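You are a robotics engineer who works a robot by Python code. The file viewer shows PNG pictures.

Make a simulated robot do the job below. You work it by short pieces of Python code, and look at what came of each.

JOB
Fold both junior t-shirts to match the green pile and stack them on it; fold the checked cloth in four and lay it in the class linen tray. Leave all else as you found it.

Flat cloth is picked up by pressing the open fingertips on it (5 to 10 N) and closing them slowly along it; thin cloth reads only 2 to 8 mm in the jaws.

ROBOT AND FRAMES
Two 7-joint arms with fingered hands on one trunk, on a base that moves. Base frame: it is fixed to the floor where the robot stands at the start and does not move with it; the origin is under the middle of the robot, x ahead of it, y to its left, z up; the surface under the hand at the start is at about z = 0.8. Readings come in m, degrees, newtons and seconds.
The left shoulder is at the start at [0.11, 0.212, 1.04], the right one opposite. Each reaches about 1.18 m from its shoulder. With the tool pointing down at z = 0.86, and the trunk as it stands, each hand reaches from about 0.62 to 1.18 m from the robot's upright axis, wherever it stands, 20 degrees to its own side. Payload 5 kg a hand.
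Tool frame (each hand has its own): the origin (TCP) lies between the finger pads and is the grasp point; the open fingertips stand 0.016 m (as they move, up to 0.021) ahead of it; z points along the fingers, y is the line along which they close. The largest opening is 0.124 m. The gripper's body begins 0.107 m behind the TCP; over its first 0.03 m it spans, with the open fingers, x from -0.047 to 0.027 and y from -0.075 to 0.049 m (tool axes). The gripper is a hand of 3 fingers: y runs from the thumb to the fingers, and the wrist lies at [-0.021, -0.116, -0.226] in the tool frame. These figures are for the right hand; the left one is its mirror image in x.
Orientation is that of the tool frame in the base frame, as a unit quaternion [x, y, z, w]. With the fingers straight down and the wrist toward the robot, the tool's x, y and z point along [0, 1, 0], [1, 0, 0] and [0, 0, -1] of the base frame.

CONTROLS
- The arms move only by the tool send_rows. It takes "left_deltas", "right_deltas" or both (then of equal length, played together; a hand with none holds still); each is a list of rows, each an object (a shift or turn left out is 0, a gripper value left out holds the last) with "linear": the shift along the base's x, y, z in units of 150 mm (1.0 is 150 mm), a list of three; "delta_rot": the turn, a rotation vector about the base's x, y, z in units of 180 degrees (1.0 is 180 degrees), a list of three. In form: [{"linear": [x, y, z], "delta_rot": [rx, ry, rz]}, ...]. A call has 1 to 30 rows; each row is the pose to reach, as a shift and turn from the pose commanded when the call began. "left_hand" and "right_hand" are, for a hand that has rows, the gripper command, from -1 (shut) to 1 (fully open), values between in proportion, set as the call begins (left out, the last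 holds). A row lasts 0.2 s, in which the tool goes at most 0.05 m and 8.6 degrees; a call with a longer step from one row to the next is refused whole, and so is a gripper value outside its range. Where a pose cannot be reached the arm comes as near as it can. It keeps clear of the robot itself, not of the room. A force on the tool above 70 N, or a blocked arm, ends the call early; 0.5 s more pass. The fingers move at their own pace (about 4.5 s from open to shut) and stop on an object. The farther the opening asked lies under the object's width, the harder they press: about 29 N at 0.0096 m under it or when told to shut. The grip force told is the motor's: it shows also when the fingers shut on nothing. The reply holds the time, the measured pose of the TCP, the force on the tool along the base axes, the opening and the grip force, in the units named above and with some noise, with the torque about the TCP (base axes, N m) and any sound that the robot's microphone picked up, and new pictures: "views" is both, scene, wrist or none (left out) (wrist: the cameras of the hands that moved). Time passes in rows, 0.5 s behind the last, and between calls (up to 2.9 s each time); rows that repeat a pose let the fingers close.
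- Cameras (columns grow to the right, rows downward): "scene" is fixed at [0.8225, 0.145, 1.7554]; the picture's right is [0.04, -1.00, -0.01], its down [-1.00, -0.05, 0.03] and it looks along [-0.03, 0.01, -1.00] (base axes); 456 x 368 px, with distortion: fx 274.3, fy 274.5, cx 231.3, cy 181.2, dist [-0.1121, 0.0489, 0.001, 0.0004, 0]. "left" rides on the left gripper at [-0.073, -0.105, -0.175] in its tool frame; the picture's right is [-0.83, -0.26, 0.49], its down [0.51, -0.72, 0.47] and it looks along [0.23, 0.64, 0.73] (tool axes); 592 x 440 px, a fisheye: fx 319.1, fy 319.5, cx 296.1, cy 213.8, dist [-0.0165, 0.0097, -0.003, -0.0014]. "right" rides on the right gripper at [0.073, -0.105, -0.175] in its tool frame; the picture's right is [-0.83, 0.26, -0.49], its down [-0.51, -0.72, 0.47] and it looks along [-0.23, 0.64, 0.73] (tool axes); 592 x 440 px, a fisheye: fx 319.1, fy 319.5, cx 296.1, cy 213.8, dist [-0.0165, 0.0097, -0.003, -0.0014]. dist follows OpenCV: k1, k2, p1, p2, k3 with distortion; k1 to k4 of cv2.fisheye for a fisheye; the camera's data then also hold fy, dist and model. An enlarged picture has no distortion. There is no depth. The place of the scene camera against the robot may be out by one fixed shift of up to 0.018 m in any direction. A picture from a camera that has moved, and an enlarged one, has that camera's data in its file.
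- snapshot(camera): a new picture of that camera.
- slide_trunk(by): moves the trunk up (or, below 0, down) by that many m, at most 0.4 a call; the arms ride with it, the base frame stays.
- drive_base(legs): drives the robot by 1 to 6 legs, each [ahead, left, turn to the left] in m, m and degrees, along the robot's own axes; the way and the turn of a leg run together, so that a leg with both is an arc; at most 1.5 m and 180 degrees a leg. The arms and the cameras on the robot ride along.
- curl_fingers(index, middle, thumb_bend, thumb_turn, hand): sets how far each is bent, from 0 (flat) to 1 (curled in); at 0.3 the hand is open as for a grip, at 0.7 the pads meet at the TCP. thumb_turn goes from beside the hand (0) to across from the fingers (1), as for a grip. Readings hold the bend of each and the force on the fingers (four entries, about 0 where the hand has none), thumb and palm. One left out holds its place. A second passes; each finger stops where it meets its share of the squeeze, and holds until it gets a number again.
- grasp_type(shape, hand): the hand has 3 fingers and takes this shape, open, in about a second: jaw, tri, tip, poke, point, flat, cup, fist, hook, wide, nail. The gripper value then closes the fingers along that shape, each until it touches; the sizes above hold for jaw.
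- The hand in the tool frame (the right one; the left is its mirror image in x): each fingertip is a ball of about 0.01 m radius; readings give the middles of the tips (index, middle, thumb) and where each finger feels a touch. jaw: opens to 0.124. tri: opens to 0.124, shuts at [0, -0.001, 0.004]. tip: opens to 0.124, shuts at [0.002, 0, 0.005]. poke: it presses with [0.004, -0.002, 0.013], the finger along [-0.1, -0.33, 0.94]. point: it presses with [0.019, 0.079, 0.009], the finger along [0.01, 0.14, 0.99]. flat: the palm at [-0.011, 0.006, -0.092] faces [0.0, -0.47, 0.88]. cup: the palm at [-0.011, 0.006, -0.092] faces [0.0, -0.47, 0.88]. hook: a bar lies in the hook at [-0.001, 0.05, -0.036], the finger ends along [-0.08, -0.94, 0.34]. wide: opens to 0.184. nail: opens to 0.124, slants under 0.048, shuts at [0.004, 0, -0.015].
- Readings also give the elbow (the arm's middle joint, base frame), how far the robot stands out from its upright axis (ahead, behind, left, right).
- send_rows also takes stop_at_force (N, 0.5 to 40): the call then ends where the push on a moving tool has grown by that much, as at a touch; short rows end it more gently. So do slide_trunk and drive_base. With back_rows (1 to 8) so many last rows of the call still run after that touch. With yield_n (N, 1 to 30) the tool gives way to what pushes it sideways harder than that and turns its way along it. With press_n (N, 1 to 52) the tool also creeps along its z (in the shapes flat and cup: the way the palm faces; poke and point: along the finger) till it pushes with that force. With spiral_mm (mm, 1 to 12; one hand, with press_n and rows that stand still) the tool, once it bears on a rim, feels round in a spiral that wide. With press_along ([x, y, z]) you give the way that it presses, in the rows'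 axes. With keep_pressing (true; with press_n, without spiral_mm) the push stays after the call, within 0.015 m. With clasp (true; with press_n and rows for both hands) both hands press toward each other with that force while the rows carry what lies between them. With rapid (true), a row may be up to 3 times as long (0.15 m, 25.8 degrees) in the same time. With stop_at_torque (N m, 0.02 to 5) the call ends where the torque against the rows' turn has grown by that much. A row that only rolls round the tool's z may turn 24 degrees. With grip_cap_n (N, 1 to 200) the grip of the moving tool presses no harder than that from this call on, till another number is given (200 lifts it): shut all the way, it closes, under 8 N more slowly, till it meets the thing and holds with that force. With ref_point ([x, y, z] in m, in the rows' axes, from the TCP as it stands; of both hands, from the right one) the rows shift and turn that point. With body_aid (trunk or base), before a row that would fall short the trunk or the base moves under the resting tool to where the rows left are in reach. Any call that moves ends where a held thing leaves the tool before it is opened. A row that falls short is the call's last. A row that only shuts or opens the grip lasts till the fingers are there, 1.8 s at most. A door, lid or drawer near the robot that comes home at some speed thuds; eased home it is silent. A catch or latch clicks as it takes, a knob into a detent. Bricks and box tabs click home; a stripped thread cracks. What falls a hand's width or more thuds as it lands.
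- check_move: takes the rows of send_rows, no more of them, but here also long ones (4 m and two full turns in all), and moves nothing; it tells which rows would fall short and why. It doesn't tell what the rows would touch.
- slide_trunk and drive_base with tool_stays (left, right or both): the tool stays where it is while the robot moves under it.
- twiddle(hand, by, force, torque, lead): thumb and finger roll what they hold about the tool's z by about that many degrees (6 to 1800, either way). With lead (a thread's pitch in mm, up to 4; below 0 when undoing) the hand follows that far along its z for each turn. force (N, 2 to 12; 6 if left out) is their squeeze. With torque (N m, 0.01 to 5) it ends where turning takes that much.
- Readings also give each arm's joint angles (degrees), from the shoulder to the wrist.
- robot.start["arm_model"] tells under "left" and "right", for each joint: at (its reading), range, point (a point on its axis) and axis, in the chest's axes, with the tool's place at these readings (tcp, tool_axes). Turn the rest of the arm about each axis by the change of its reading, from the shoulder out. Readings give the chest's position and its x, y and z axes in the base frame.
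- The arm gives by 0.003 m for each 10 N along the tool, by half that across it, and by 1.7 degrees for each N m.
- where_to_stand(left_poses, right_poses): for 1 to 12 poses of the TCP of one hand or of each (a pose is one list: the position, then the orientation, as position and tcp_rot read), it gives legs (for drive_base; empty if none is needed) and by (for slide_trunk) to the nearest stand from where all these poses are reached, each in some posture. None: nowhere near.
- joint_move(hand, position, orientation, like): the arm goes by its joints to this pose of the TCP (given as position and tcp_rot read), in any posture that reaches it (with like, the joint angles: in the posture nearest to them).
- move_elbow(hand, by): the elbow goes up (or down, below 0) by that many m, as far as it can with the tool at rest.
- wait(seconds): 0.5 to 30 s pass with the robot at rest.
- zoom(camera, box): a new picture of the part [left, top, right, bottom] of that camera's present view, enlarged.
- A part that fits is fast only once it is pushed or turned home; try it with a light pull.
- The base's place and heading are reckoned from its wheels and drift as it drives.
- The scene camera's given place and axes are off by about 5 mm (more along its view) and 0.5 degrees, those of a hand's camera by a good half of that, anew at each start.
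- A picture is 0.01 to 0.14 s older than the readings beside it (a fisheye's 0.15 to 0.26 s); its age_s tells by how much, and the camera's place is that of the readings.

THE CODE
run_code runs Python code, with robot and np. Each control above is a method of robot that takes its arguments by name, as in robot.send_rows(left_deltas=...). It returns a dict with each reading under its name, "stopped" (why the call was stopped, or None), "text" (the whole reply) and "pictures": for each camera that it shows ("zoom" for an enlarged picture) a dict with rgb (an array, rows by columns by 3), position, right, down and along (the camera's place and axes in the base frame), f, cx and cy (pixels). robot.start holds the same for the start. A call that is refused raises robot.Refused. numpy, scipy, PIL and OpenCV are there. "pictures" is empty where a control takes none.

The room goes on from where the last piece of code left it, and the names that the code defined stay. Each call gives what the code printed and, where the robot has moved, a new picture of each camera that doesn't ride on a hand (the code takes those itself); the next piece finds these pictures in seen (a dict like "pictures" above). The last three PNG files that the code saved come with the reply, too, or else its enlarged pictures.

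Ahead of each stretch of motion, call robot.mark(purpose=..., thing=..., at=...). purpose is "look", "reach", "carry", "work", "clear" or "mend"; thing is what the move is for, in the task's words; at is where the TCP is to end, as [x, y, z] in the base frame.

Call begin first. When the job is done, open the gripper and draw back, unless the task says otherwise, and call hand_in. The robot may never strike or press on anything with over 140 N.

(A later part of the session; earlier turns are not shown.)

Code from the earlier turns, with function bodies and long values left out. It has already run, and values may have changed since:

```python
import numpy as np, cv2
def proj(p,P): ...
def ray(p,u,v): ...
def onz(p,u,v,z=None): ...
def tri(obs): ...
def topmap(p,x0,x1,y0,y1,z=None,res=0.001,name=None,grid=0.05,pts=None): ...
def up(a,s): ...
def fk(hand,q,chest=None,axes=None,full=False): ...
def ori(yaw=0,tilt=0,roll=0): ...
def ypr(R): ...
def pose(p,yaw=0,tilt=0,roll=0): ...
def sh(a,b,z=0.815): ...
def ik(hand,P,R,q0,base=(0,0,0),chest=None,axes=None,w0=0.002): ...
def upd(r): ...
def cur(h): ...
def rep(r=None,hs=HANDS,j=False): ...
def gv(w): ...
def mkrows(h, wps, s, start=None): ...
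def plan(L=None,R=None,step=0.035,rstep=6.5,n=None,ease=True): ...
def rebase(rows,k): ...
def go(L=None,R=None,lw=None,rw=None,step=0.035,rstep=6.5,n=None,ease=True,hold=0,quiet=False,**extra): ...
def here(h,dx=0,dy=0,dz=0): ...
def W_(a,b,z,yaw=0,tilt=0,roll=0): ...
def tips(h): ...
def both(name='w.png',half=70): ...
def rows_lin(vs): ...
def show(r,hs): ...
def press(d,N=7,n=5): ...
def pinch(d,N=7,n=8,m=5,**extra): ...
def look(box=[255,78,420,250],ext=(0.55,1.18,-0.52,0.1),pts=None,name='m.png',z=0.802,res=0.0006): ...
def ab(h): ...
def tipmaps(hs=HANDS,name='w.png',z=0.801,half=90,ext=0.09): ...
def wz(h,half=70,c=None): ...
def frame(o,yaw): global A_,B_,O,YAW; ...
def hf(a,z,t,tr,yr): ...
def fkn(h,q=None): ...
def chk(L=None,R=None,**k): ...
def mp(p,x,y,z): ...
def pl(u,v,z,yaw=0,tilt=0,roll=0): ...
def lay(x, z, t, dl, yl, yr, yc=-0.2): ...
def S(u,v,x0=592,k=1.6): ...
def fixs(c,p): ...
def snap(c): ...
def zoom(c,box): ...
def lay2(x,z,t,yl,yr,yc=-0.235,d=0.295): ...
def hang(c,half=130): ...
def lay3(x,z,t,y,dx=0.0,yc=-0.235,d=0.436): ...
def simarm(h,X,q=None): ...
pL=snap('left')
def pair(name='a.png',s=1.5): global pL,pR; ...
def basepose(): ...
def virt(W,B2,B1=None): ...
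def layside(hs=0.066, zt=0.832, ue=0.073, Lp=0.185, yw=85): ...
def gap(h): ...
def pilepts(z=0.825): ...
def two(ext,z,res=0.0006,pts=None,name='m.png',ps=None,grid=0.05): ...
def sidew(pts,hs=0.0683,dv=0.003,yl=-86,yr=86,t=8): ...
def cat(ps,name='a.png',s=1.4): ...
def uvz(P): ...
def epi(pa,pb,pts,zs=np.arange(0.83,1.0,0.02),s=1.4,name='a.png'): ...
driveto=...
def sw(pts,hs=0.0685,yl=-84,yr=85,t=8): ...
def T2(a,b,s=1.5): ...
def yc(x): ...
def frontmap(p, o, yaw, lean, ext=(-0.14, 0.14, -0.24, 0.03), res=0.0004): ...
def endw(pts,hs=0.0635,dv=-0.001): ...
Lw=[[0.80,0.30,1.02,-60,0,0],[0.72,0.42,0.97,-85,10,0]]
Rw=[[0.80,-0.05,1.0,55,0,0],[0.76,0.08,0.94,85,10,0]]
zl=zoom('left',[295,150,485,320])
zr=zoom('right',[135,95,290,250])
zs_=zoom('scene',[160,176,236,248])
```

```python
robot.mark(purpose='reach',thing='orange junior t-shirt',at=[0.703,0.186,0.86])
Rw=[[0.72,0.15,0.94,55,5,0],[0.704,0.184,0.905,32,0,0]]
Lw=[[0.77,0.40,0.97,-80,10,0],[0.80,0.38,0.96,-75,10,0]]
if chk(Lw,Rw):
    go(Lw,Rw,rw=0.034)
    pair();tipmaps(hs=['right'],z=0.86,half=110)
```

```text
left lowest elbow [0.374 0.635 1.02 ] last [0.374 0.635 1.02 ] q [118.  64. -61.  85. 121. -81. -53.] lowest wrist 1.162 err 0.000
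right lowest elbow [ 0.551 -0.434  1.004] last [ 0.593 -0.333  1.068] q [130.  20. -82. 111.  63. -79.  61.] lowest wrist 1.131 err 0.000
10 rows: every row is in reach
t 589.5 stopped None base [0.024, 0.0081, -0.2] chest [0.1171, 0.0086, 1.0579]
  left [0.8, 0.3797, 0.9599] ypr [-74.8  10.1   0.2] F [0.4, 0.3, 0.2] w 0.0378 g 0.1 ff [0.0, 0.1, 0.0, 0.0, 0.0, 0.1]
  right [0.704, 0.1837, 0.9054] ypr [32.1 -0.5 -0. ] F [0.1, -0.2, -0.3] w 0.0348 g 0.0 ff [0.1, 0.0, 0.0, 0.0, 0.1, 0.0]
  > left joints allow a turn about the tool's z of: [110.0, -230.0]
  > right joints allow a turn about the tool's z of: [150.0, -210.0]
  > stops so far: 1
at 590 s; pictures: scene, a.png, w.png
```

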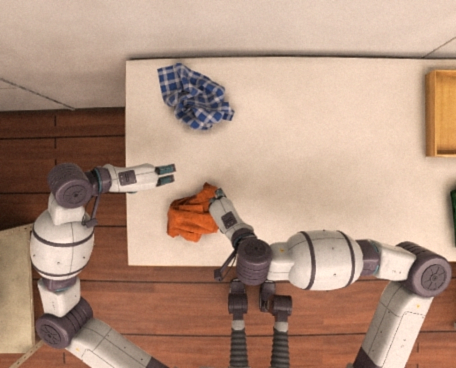

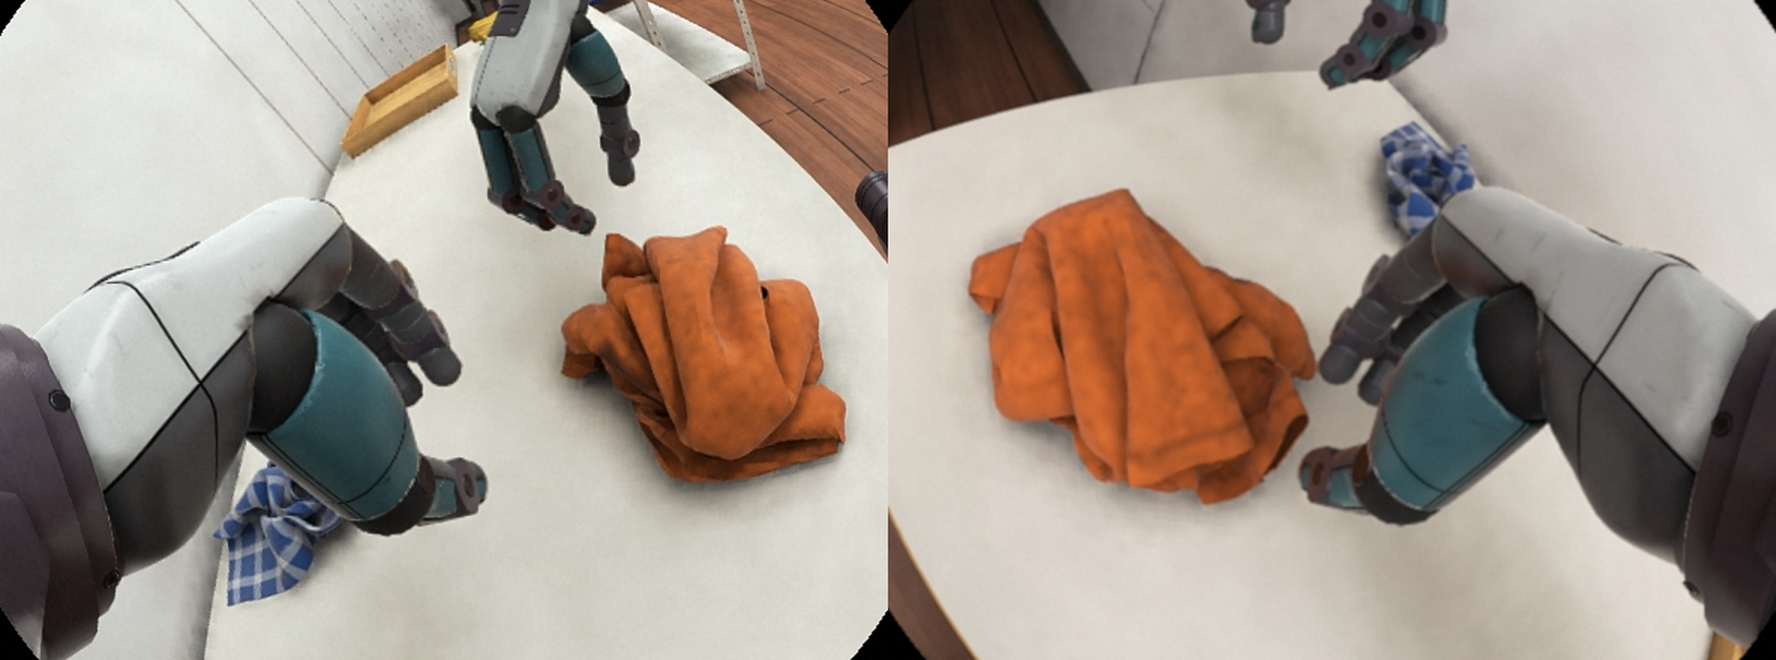

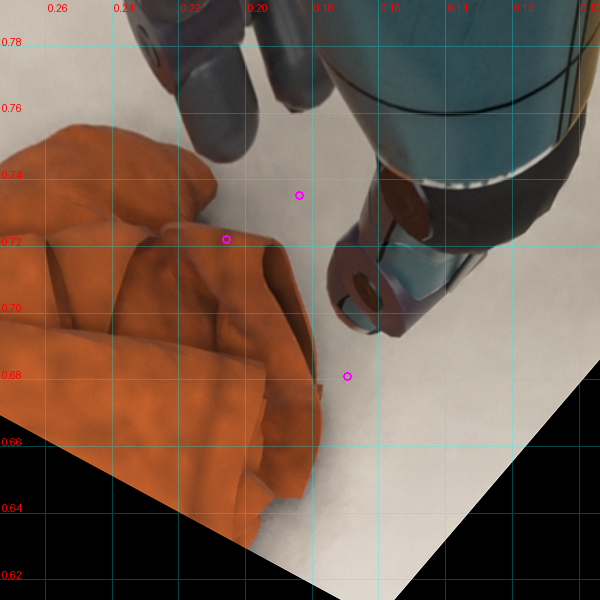

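```python
go(None,[[0.705,0.189,0.875,25,0,0],[0.705,0.190,0.842,25,0,0]],step=0.018,quiet=True)
zr=wz('right',100)
pinch({'right':[0,0,0]},N=0,n=7,grip_cap_n=16);print(gap('right'))
zr2=wz('right',100);cat([zr,zr2],'w.png',1.1)
robot.mark(purpose='work',thing='orange junior t-shirt',at=[0.72,0.07,0.93])
go(None,[[0.71,0.16,0.885,27,0,0],[0.72,0.07,0.93,35,0,0]],step=0.025);print(gap('right'))
pair()
look([160,165,270,255], ext=(0.55,0.85,0.02,0.42),z=0.83,res=0.0004)
```

```text
t 594.5 stopped None base [0.024, 0.0081, -0.2] chest [0.1173, 0.0086, 1.057]
  right [0.7048, 0.191, 0.8417] ypr [25.   0.4  0.1] F [0.1, -0.1, 0.1] w 0.0 g 16.4 ff [0.0, 0.1, 0.0, 0.0, 0.0, 0.1]
  > stops so far: 1
[0.0166 0.0089]
t 597.9 stopped None base [0.024, 0.0082, -0.2] chest [0.1174, 0.0086, 1.0568]
  right [0.7193, 0.0696, 0.9297] ypr [34.8  0.2  0.1] F [-0.1, 0.1, -0.2] w 0.0 g 16.2 ff [0.1, 0.0, 0.0, 0.0, 0.1, 0.0]
  > right joints allow a turn about the tool's z of: [150.0, -200.0]
  > stops so far: 1
[0.0166 0.0089]
at 600 s; pictures: scene, w.png, a.png, m.png
```

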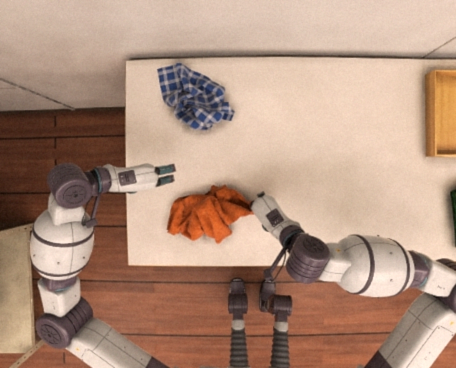

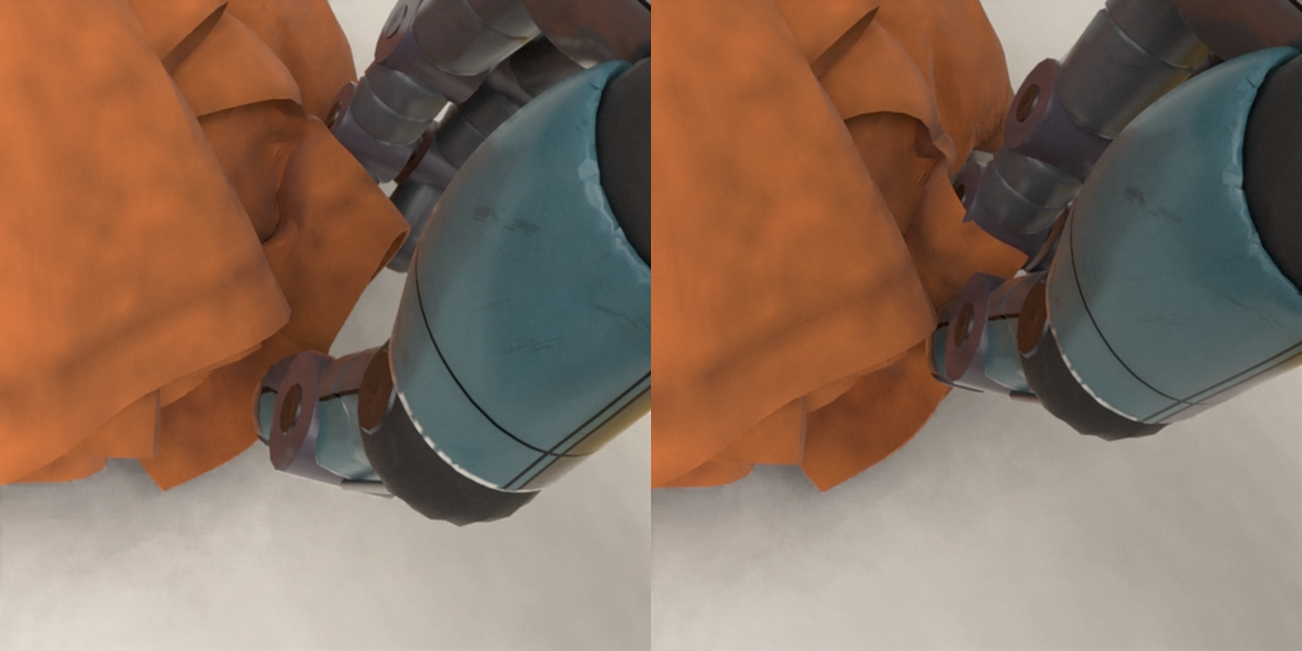

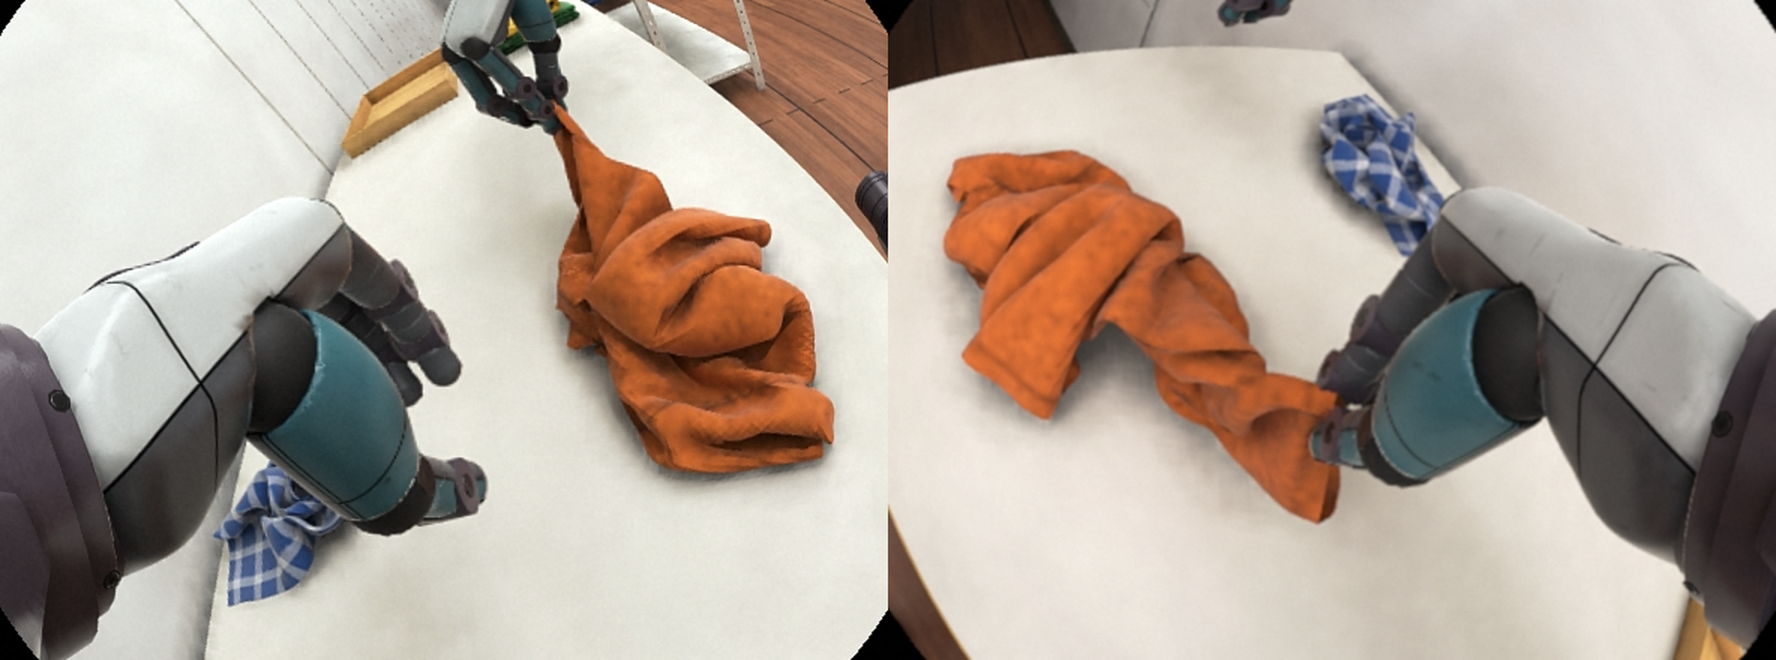

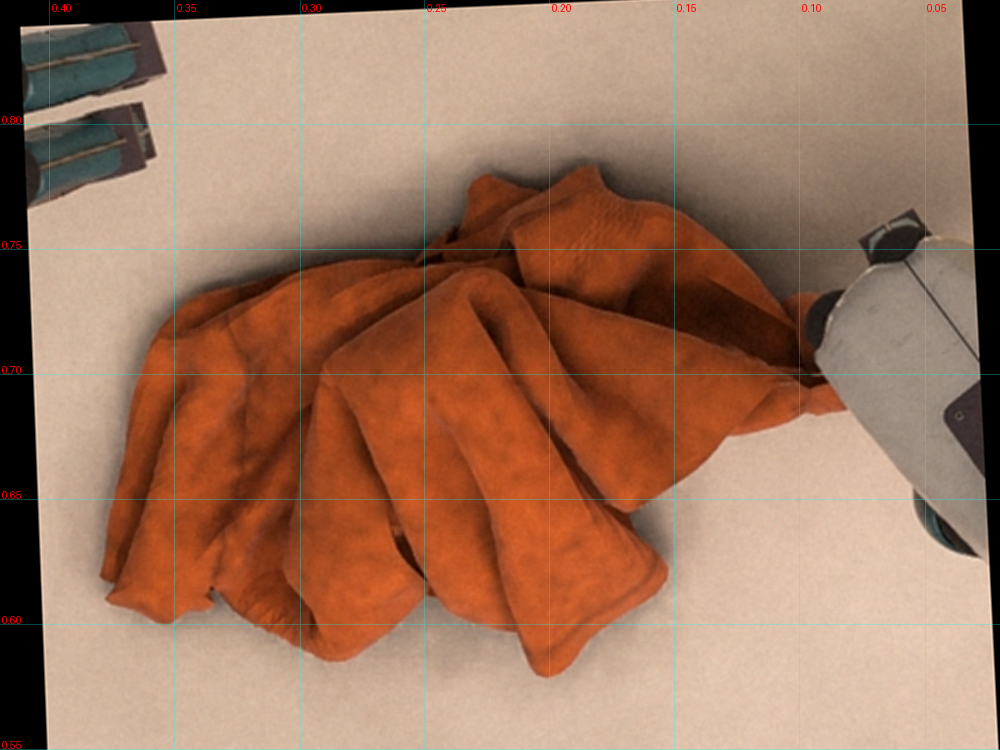

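```python
zl=zoom('left',[400,190,570,330]);zs_=zoom('scene',[160,192,212,246]);zr=zoom('right',[25,85,175,215])
cat([zl,zs_,zr],'a.png',1.15)
```

```text
at 604 s; pictures: a.png
```

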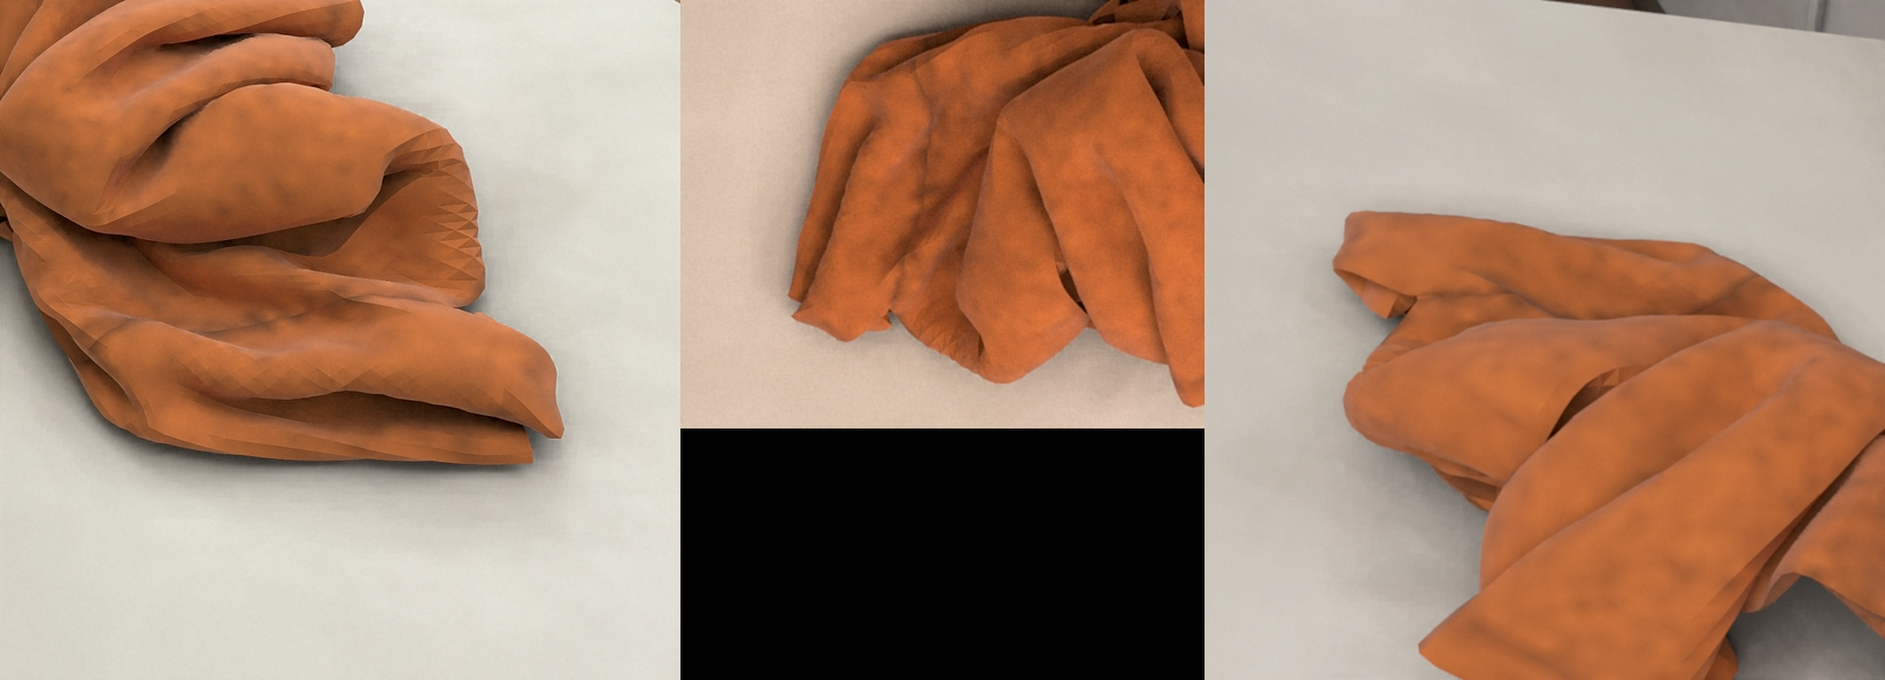

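```python
robot.mark(purpose='reach',thing='orange junior t-shirt',at=[0.658,0.368,0.82])
Lw=[[0.69,0.385,0.91,-78,5,0],[0.658,0.368,0.862,-80,3,0]]
if chk(Lw+[[0.658,0.368,0.815,-80,3,0]],None):
    go(Lw,None,lw=0.03)
    print(tips('left'))
    pair();tipmaps(hs=['left'],z=0.805,half=110)
```

```text
left lowest elbow [0.255 0.683 1.011] last [0.255 0.683 1.011] q [106.  79. -66. 109. 119. -69. -56.] lowest wrist 1.034 err 0.000
8 rows: every row is in reach
t 607.1 stopped None base [0.024, 0.0081, -0.2] chest [0.1172, 0.0086, 1.0575]
  left [0.6585, 0.3679, 0.8619] ypr [-80.    2.9  -0.1] F [0.1, 0.1, -0.1] w 0.0297 g 0.0 ff [0.1, 0.1, 0.1, 0.1, 0.0, 0.1]
  > left joints allow a turn about the tool's z of: [140.0, -200.0]
  > stops so far: 1
[[0.65517704 0.34173447 0.85867311]
 [0.67870048 0.34595527 0.85821227]
 [0.65325558 0.39300379 0.85591372]]
at 610 s; pictures: scene, a.png, w.png
```

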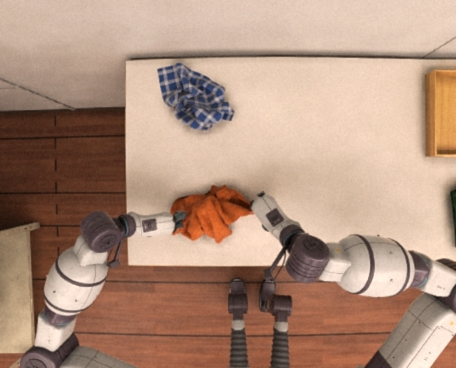

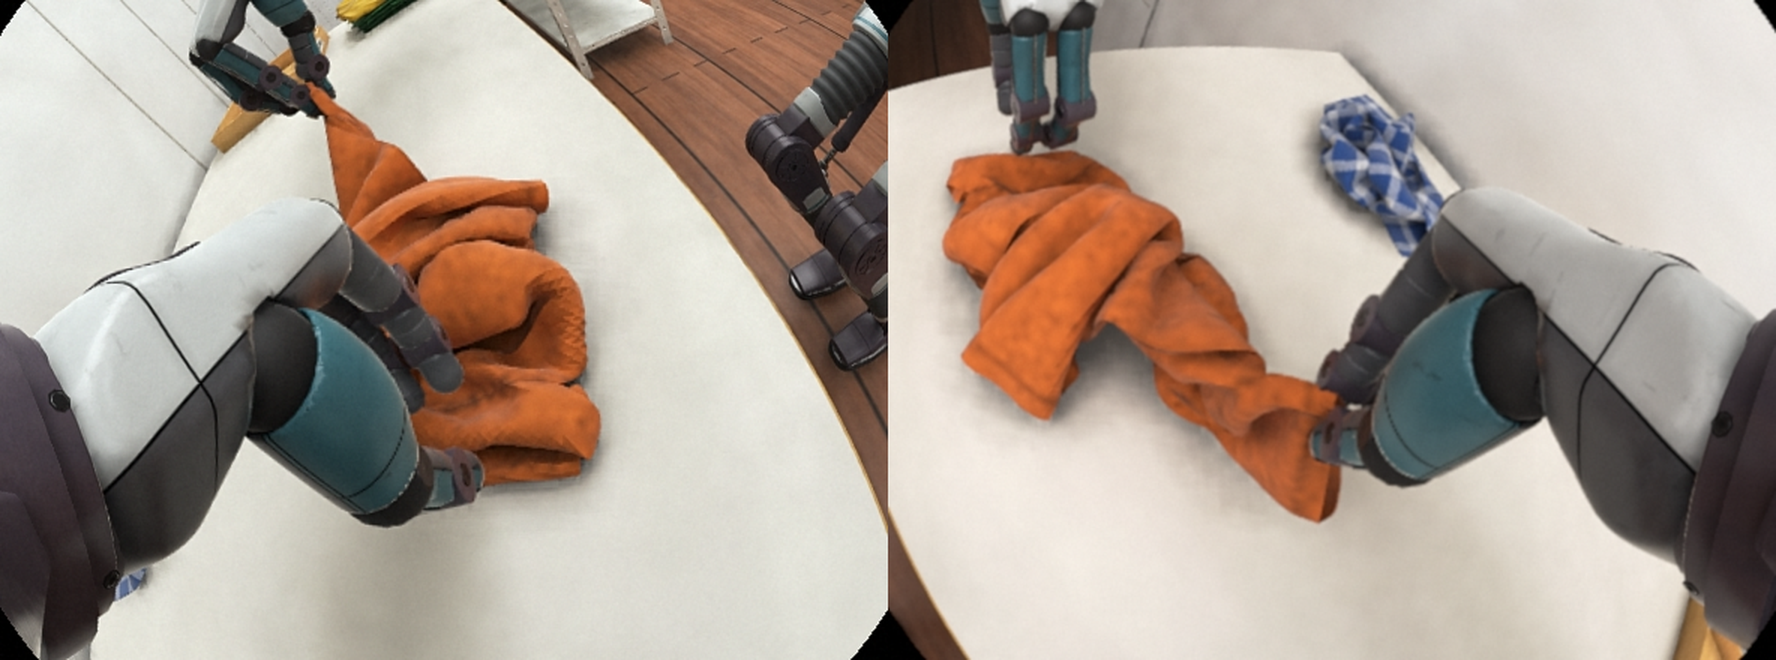

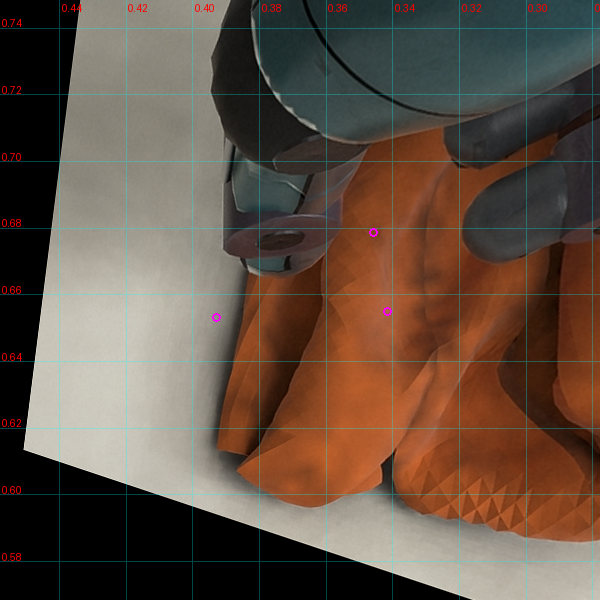

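```python
go([[0.656,0.373,0.818,-80,4,0]],None,step=0.018,quiet=True)
press({'left':[0,0,0]},N=5,n=3)
pinch({'left':[0.001,-0.009,0]},N=5,grip_cap_n=16);print(gap('left'))
robot.mark(purpose='work',thing='orange junior t-shirt',at=[0.85,0.0,1.28])
Lw=[[0.67,0.35,0.92,-76,2,3],[0.75,0.27,1.12,-70,0,8],[0.85,0.17,1.29,-66,0,15]]
Rw=[[0.725,0.03,0.97,38,0,0],[0.77,-0.07,1.12,42,5,-3],[0.85,-0.19,1.26,45,10,-8]]
if chk(Lw,Rw):
    go(Lw,Rw)
    print(gap('left'),gap('right'))
    pair()
```

```text
t 616.2 stopped None base [0.024, 0.0081, -0.2] chest [0.1171, 0.0085, 1.0569]
  left [0.656, 0.3723, 0.8158] ypr [-80.    3.8  -0.3] F [0.1, 0.4, 3.9] w 0.0282 g 0.0 ff [0.0, 0.1, 0.0, 0.0, 2.0, 0.1]
  > stops so far: 1
t 618.5 stopped None base [0.024, 0.0082, -0.2] chest [0.117, 0.0085, 1.0569]
  left [0.6568, 0.3628, 0.8157] ypr [-80.1   3.9  -0.1] F [-0.8, 0.6, 3.9] w 0.0 g 15.8 ff [0.0, 0.0, 0.0, 0.0, 1.2, 0.1]
  > stops so far: 1
[0.0179 0.0154]
left lowest elbow [0.255 0.683 1.014] last [0.513 0.461 1.212] q [150.  34. -63.  71.  99. -93. -26.] lowest wrist 1.043 err 0.000
right lowest elbow [ 0.546 -0.444  1.079] last [ 0.475 -0.511  1.179] q [147.  44. -65.  82.  95. -82.  -5.] lowest wrist 1.158 err 0.000
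20 rows: every row is in reach
t 623.7 stopped None base [0.024, 0.0081, -0.2] chest [0.1174, 0.0087, 1.0571]
  left [0.8505, 0.1698, 1.2871] ypr [-65.9   0.2  14.9] F [0.5, -0.3, -0.8] w 0.0 g 16.0 ff [0.0, 0.1, 0.0, 0.1, 0.1, 0.0]
  right [0.8503, -0.1899, 1.2598] ypr [44.8  9.6 -8.2] F [-0.1, 0.3, -0.7] w 0.0 g 15.7 ff [0.1, 0.0, 0.0, 0.1, 0.1, 0.0]
  > left joints allow a turn about the tool's z of: [50.0, -120.0]
  > right joints allow a turn about the tool's z of: [120.0, -80.0]
  > stops so far: 1
[0.0179 0.0156] [0.0166 0.0089]
at 625 s; pictures: scene, a.png
```

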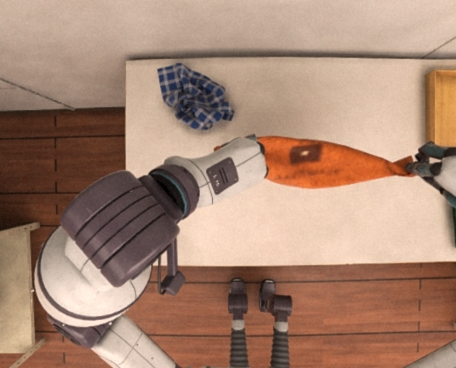

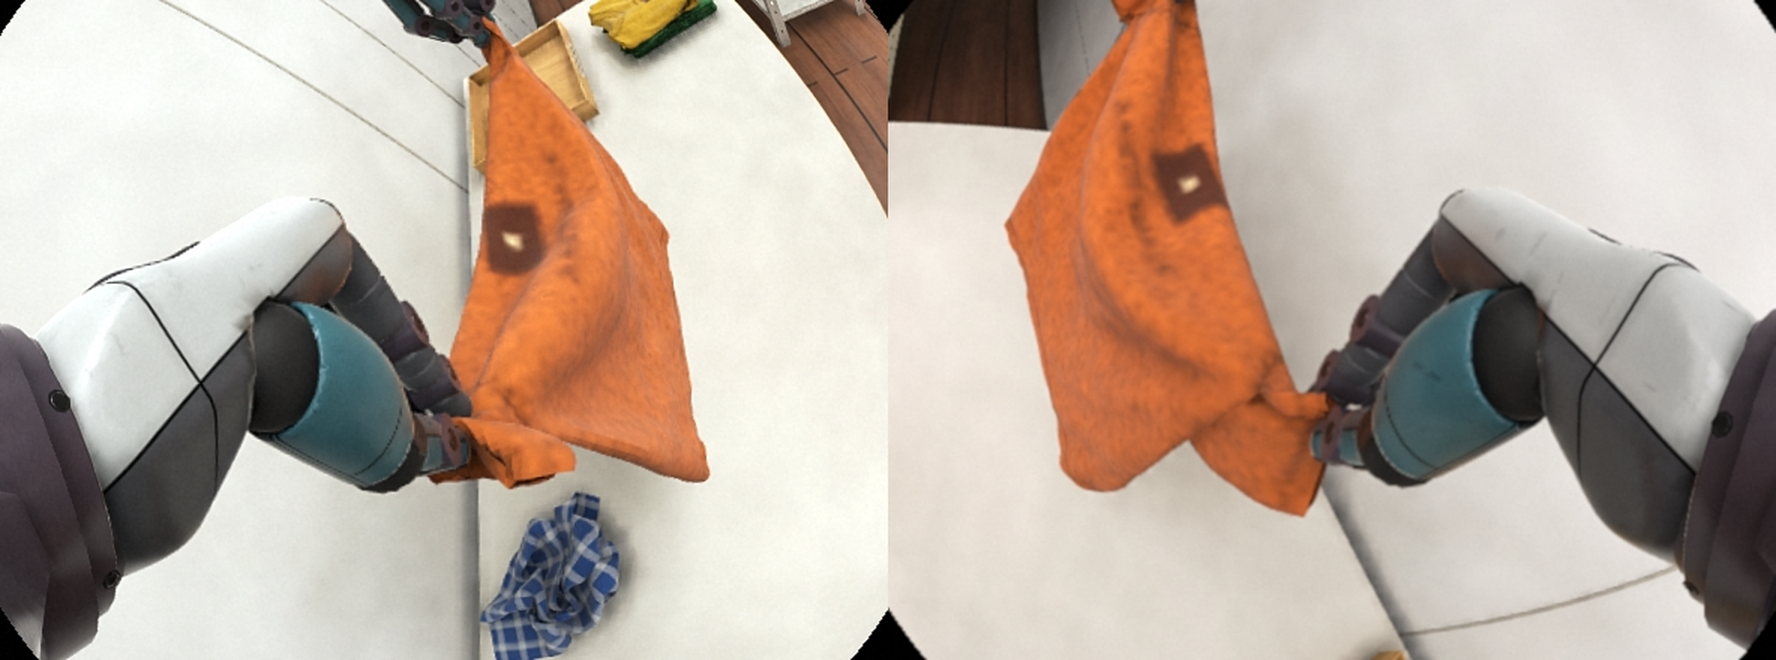

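```python
print(T2((707,475),(1007,225)),T2((668,237),(1068,482)),T2((513,242),(1189,184)))
go([here('left',0,0.03,0)],[here('right',0,-0.03,0)],n=8,ease=False,stop_at_force=1.5)
print(gap('left'),gap('right'))
pair()
```

```text
(array([0.803, 0.177, 0.951]), np.float64(5.3)) (array([ 0.822, -0.123,  0.917]), np.float64(0.3)) (array([0.875, 0.015, 1.195]), np.float64(1.3))
t 630.4 stopped None base [0.024, 0.0082, -0.2] chest [0.117, 0.0088, 1.0581]
  left [0.8494, 0.2007, 1.2873] ypr [-66.    0.3  14.8] F [0.5, -1.1, -0.3] w 0.0 g 15.6 ff [0.0, 0.0, 0.0, 0.0, 0.1, 0.0]
  right [0.85, -0.2198, 1.2601] ypr [44.8  9.7 -8.3] F [0.4, 0.6, -0.3] w 0.0 g 16.4 ff [0.0, 0.1, 0.1, 0.0, 0.1, 0.1]
  > left joints allow a turn about the tool's z of: [50.0, -120.0]
  > right joints allow a turn about the tool's z of: [120.0, -70.0]
  > stops so far: 1
[0.0179 0.0156] [0.0166 0.0089]
at 632 s; pictures: scene, a.png
```

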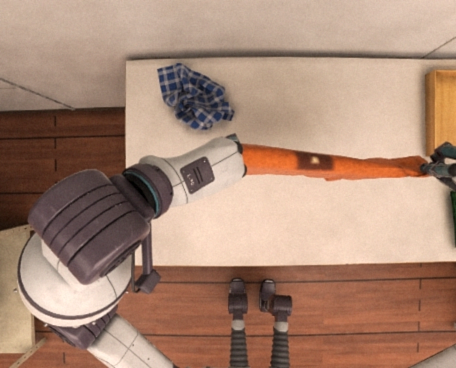

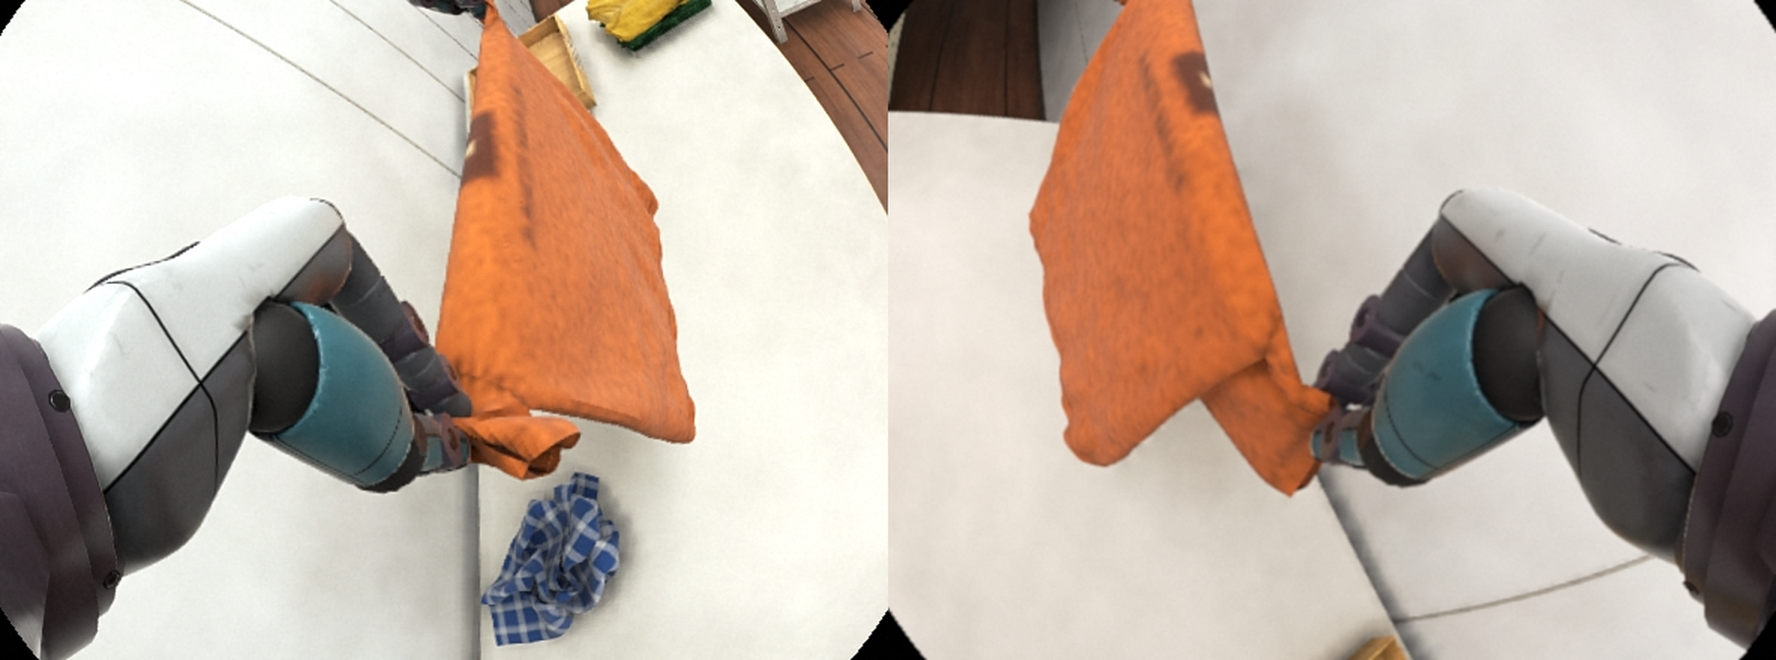

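```python
robot.mark(purpose='work',thing='orange junior t-shirt',at=[0.675,-0.07,0.855])
yc_=-0.075;hw=0.2115
A=[(1.0,1.24,0.5),(1.12,1.185,1),(1.095,1.135,1),(1.02,1.07,0.8),(0.89,0.98,0.5),(0.765,0.90,0.2),(0.675,0.856,0)]
Lw=[[x,yc_+hw,z,-68+8*k,15*k,5+20*k] for x,z,k in A];Rw=[[x,yc_-hw,z+0.003,50-5*k,25*k,-15*k] for x,z,k in A]
if chk(Lw,Rw,step=0.03):
    go(Lw,Rw,step=0.03)
    print(gap('left'),gap('right'))
    pair()
    look([205,85,385,270], ext=(0.5,1.14,-0.38,0.24),z=0.805,res=0.0006)
```

```text
left lowest elbow [0.404 0.614 0.998] last [0.404 0.614 0.998] q [116.  59. -70. 123.  89. -64.  -7.] lowest wrist 1.083 err 0.000
right lowest elbow [ 0.317 -0.645  1.02 ] last [ 0.273 -0.661  1.023] q [114.  77. -69. 120.  96. -61.  -8.] lowest wrist 1.085 err 0.000
35 rows: every row is in reach
t 640.9 stopped None base [0.024, 0.0081, -0.2] chest [0.1166, 0.0088, 1.0584]
  left [0.6756, 0.1358, 0.8562] ypr [-67.8  -0.2   5.2] F [0.6, -0.6, 0.0] w 0.0 g 15.9 ff [0.0, 0.0, 0.1, 0.1, 0.1, 0.1]
  right [0.6752, -0.2866, 0.8591] ypr [50.1  0.3  0.2] F [-0.3, 0.7, -0.7] w 0.0 g 16.4 ff [0.1, 0.1, 0.0, 0.0, 0.0, 0.0]
  > left joints allow a turn about the tool's z of: [180.0, -150.0]
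  > right joints allow a turn about the tool's z of: [160.0, -170.0]
  > stops so far: 1
[0.0179 0.0156] [0.0166 0.0089]
at 641 s; pictures: scene, a.png, m.png
```

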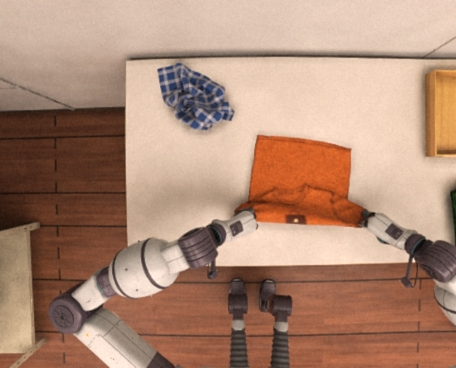

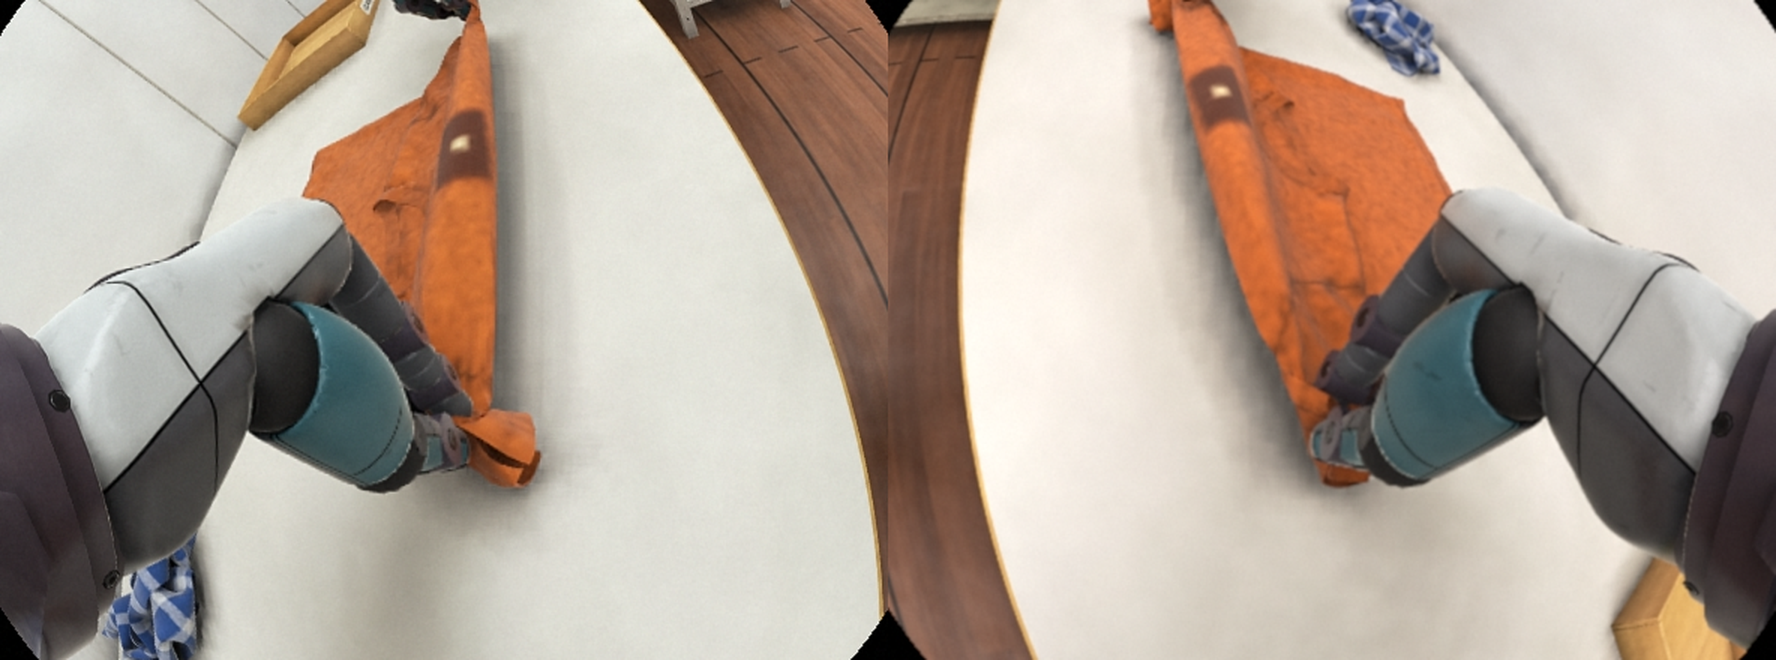

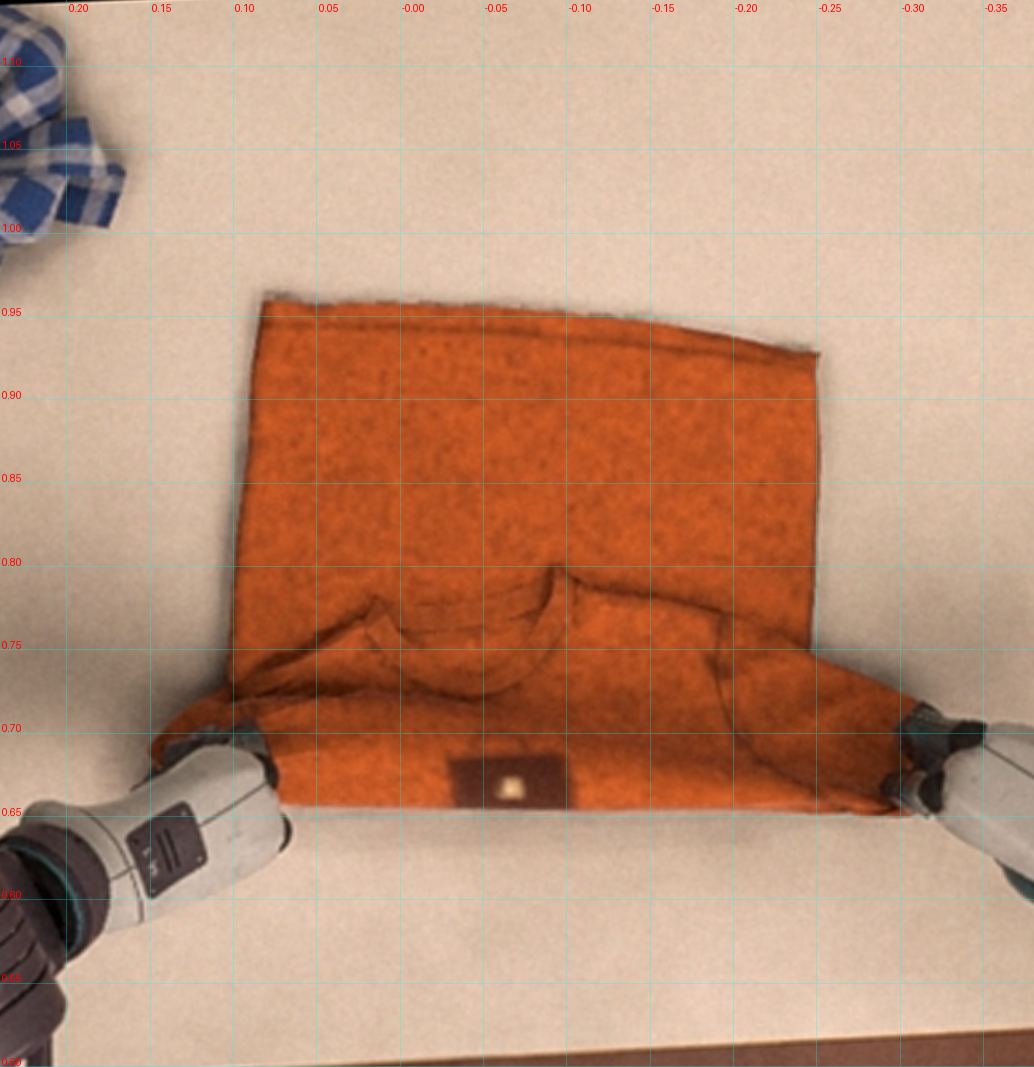

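```python
robot.mark(purpose='clear',thing='orange junior t-shirt',at=[0.675,-0.07,0.89])
L1=[[0.672,0.138,0.838,-68,0,3]];R1=[[0.672,-0.289,0.838,50,0,0]]
L2=[[0.675,0.16,0.90,-72,0,3],[0.78,0.02,0.91,-85,0,9],[0.826,-0.05,0.87,-92,0,11]]
R2=[[0.675,-0.305,0.90,55,0,0],[0.86,-0.18,0.905,80,0,4],[0.905,-0.08,0.865,86,0,6]]
if chk(L1+L2,R1+R2):
    go(L1,R1,n=3,quiet=True)
    go([here('left',0,0.012,0.012)],[here('right',-0.004,-0.008,0.012)],lw=0.04,rw=0.04,n=6,quiet=True)
    robot.mark(purpose='reach',thing='orange junior t-shirt',at=[0.826,-0.05,0.83])
    go(L2,R2,lw=0.115,rw=0.115)
    pair()
    two((0.58,0.98,-0.36,0.22),0.81,res=0.0006,ps=[pL,zoom('scene',[225,120,385,245])],pts=list(tips('left'))+list(tips('right')))
```

```text
left lowest elbow [0.565 0.422 0.993] last [0.565 0.422 0.993] q [120.  29. -72.  91.  94. -67. -36.] lowest wrist 1.069 err 0.000
right lowest elbow [ 0.562 -0.411  1.003] last [ 0.562 -0.411  1.003] q [121.  30. -70.  66. 109. -82. -49.] lowest wrist 1.069 err 0.000
15 rows: every row is in reach
t 647.8 stopped None base [0.024, 0.0081, -0.2] chest [0.1166, 0.0086, 1.0579]
  left [0.8253, -0.0505, 0.8703] ypr [-92.1   0.   10.7] F [0.3, 0.2, -0.3] w 0.1149 g 0.1 ff [0.0, 0.0, 0.1, 0.0, 0.0, 0.1]
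  right [0.9049, -0.0794, 0.865] ypr [85.9  0.   6.1] F [-0.1, 0.0, -0.2] w 0.1152 g 0.1 ff [0.1, 0.0, 0.0, 0.0, 0.0, 0.1]
  > left joints allow a turn about the tool's z of: [130.0, -190.0]
  > right joints allow a turn about the tool's z of: [80.0, -50.0]
  > stops so far: 1
at 648 s; pictures: scene, a.png, m.png
```

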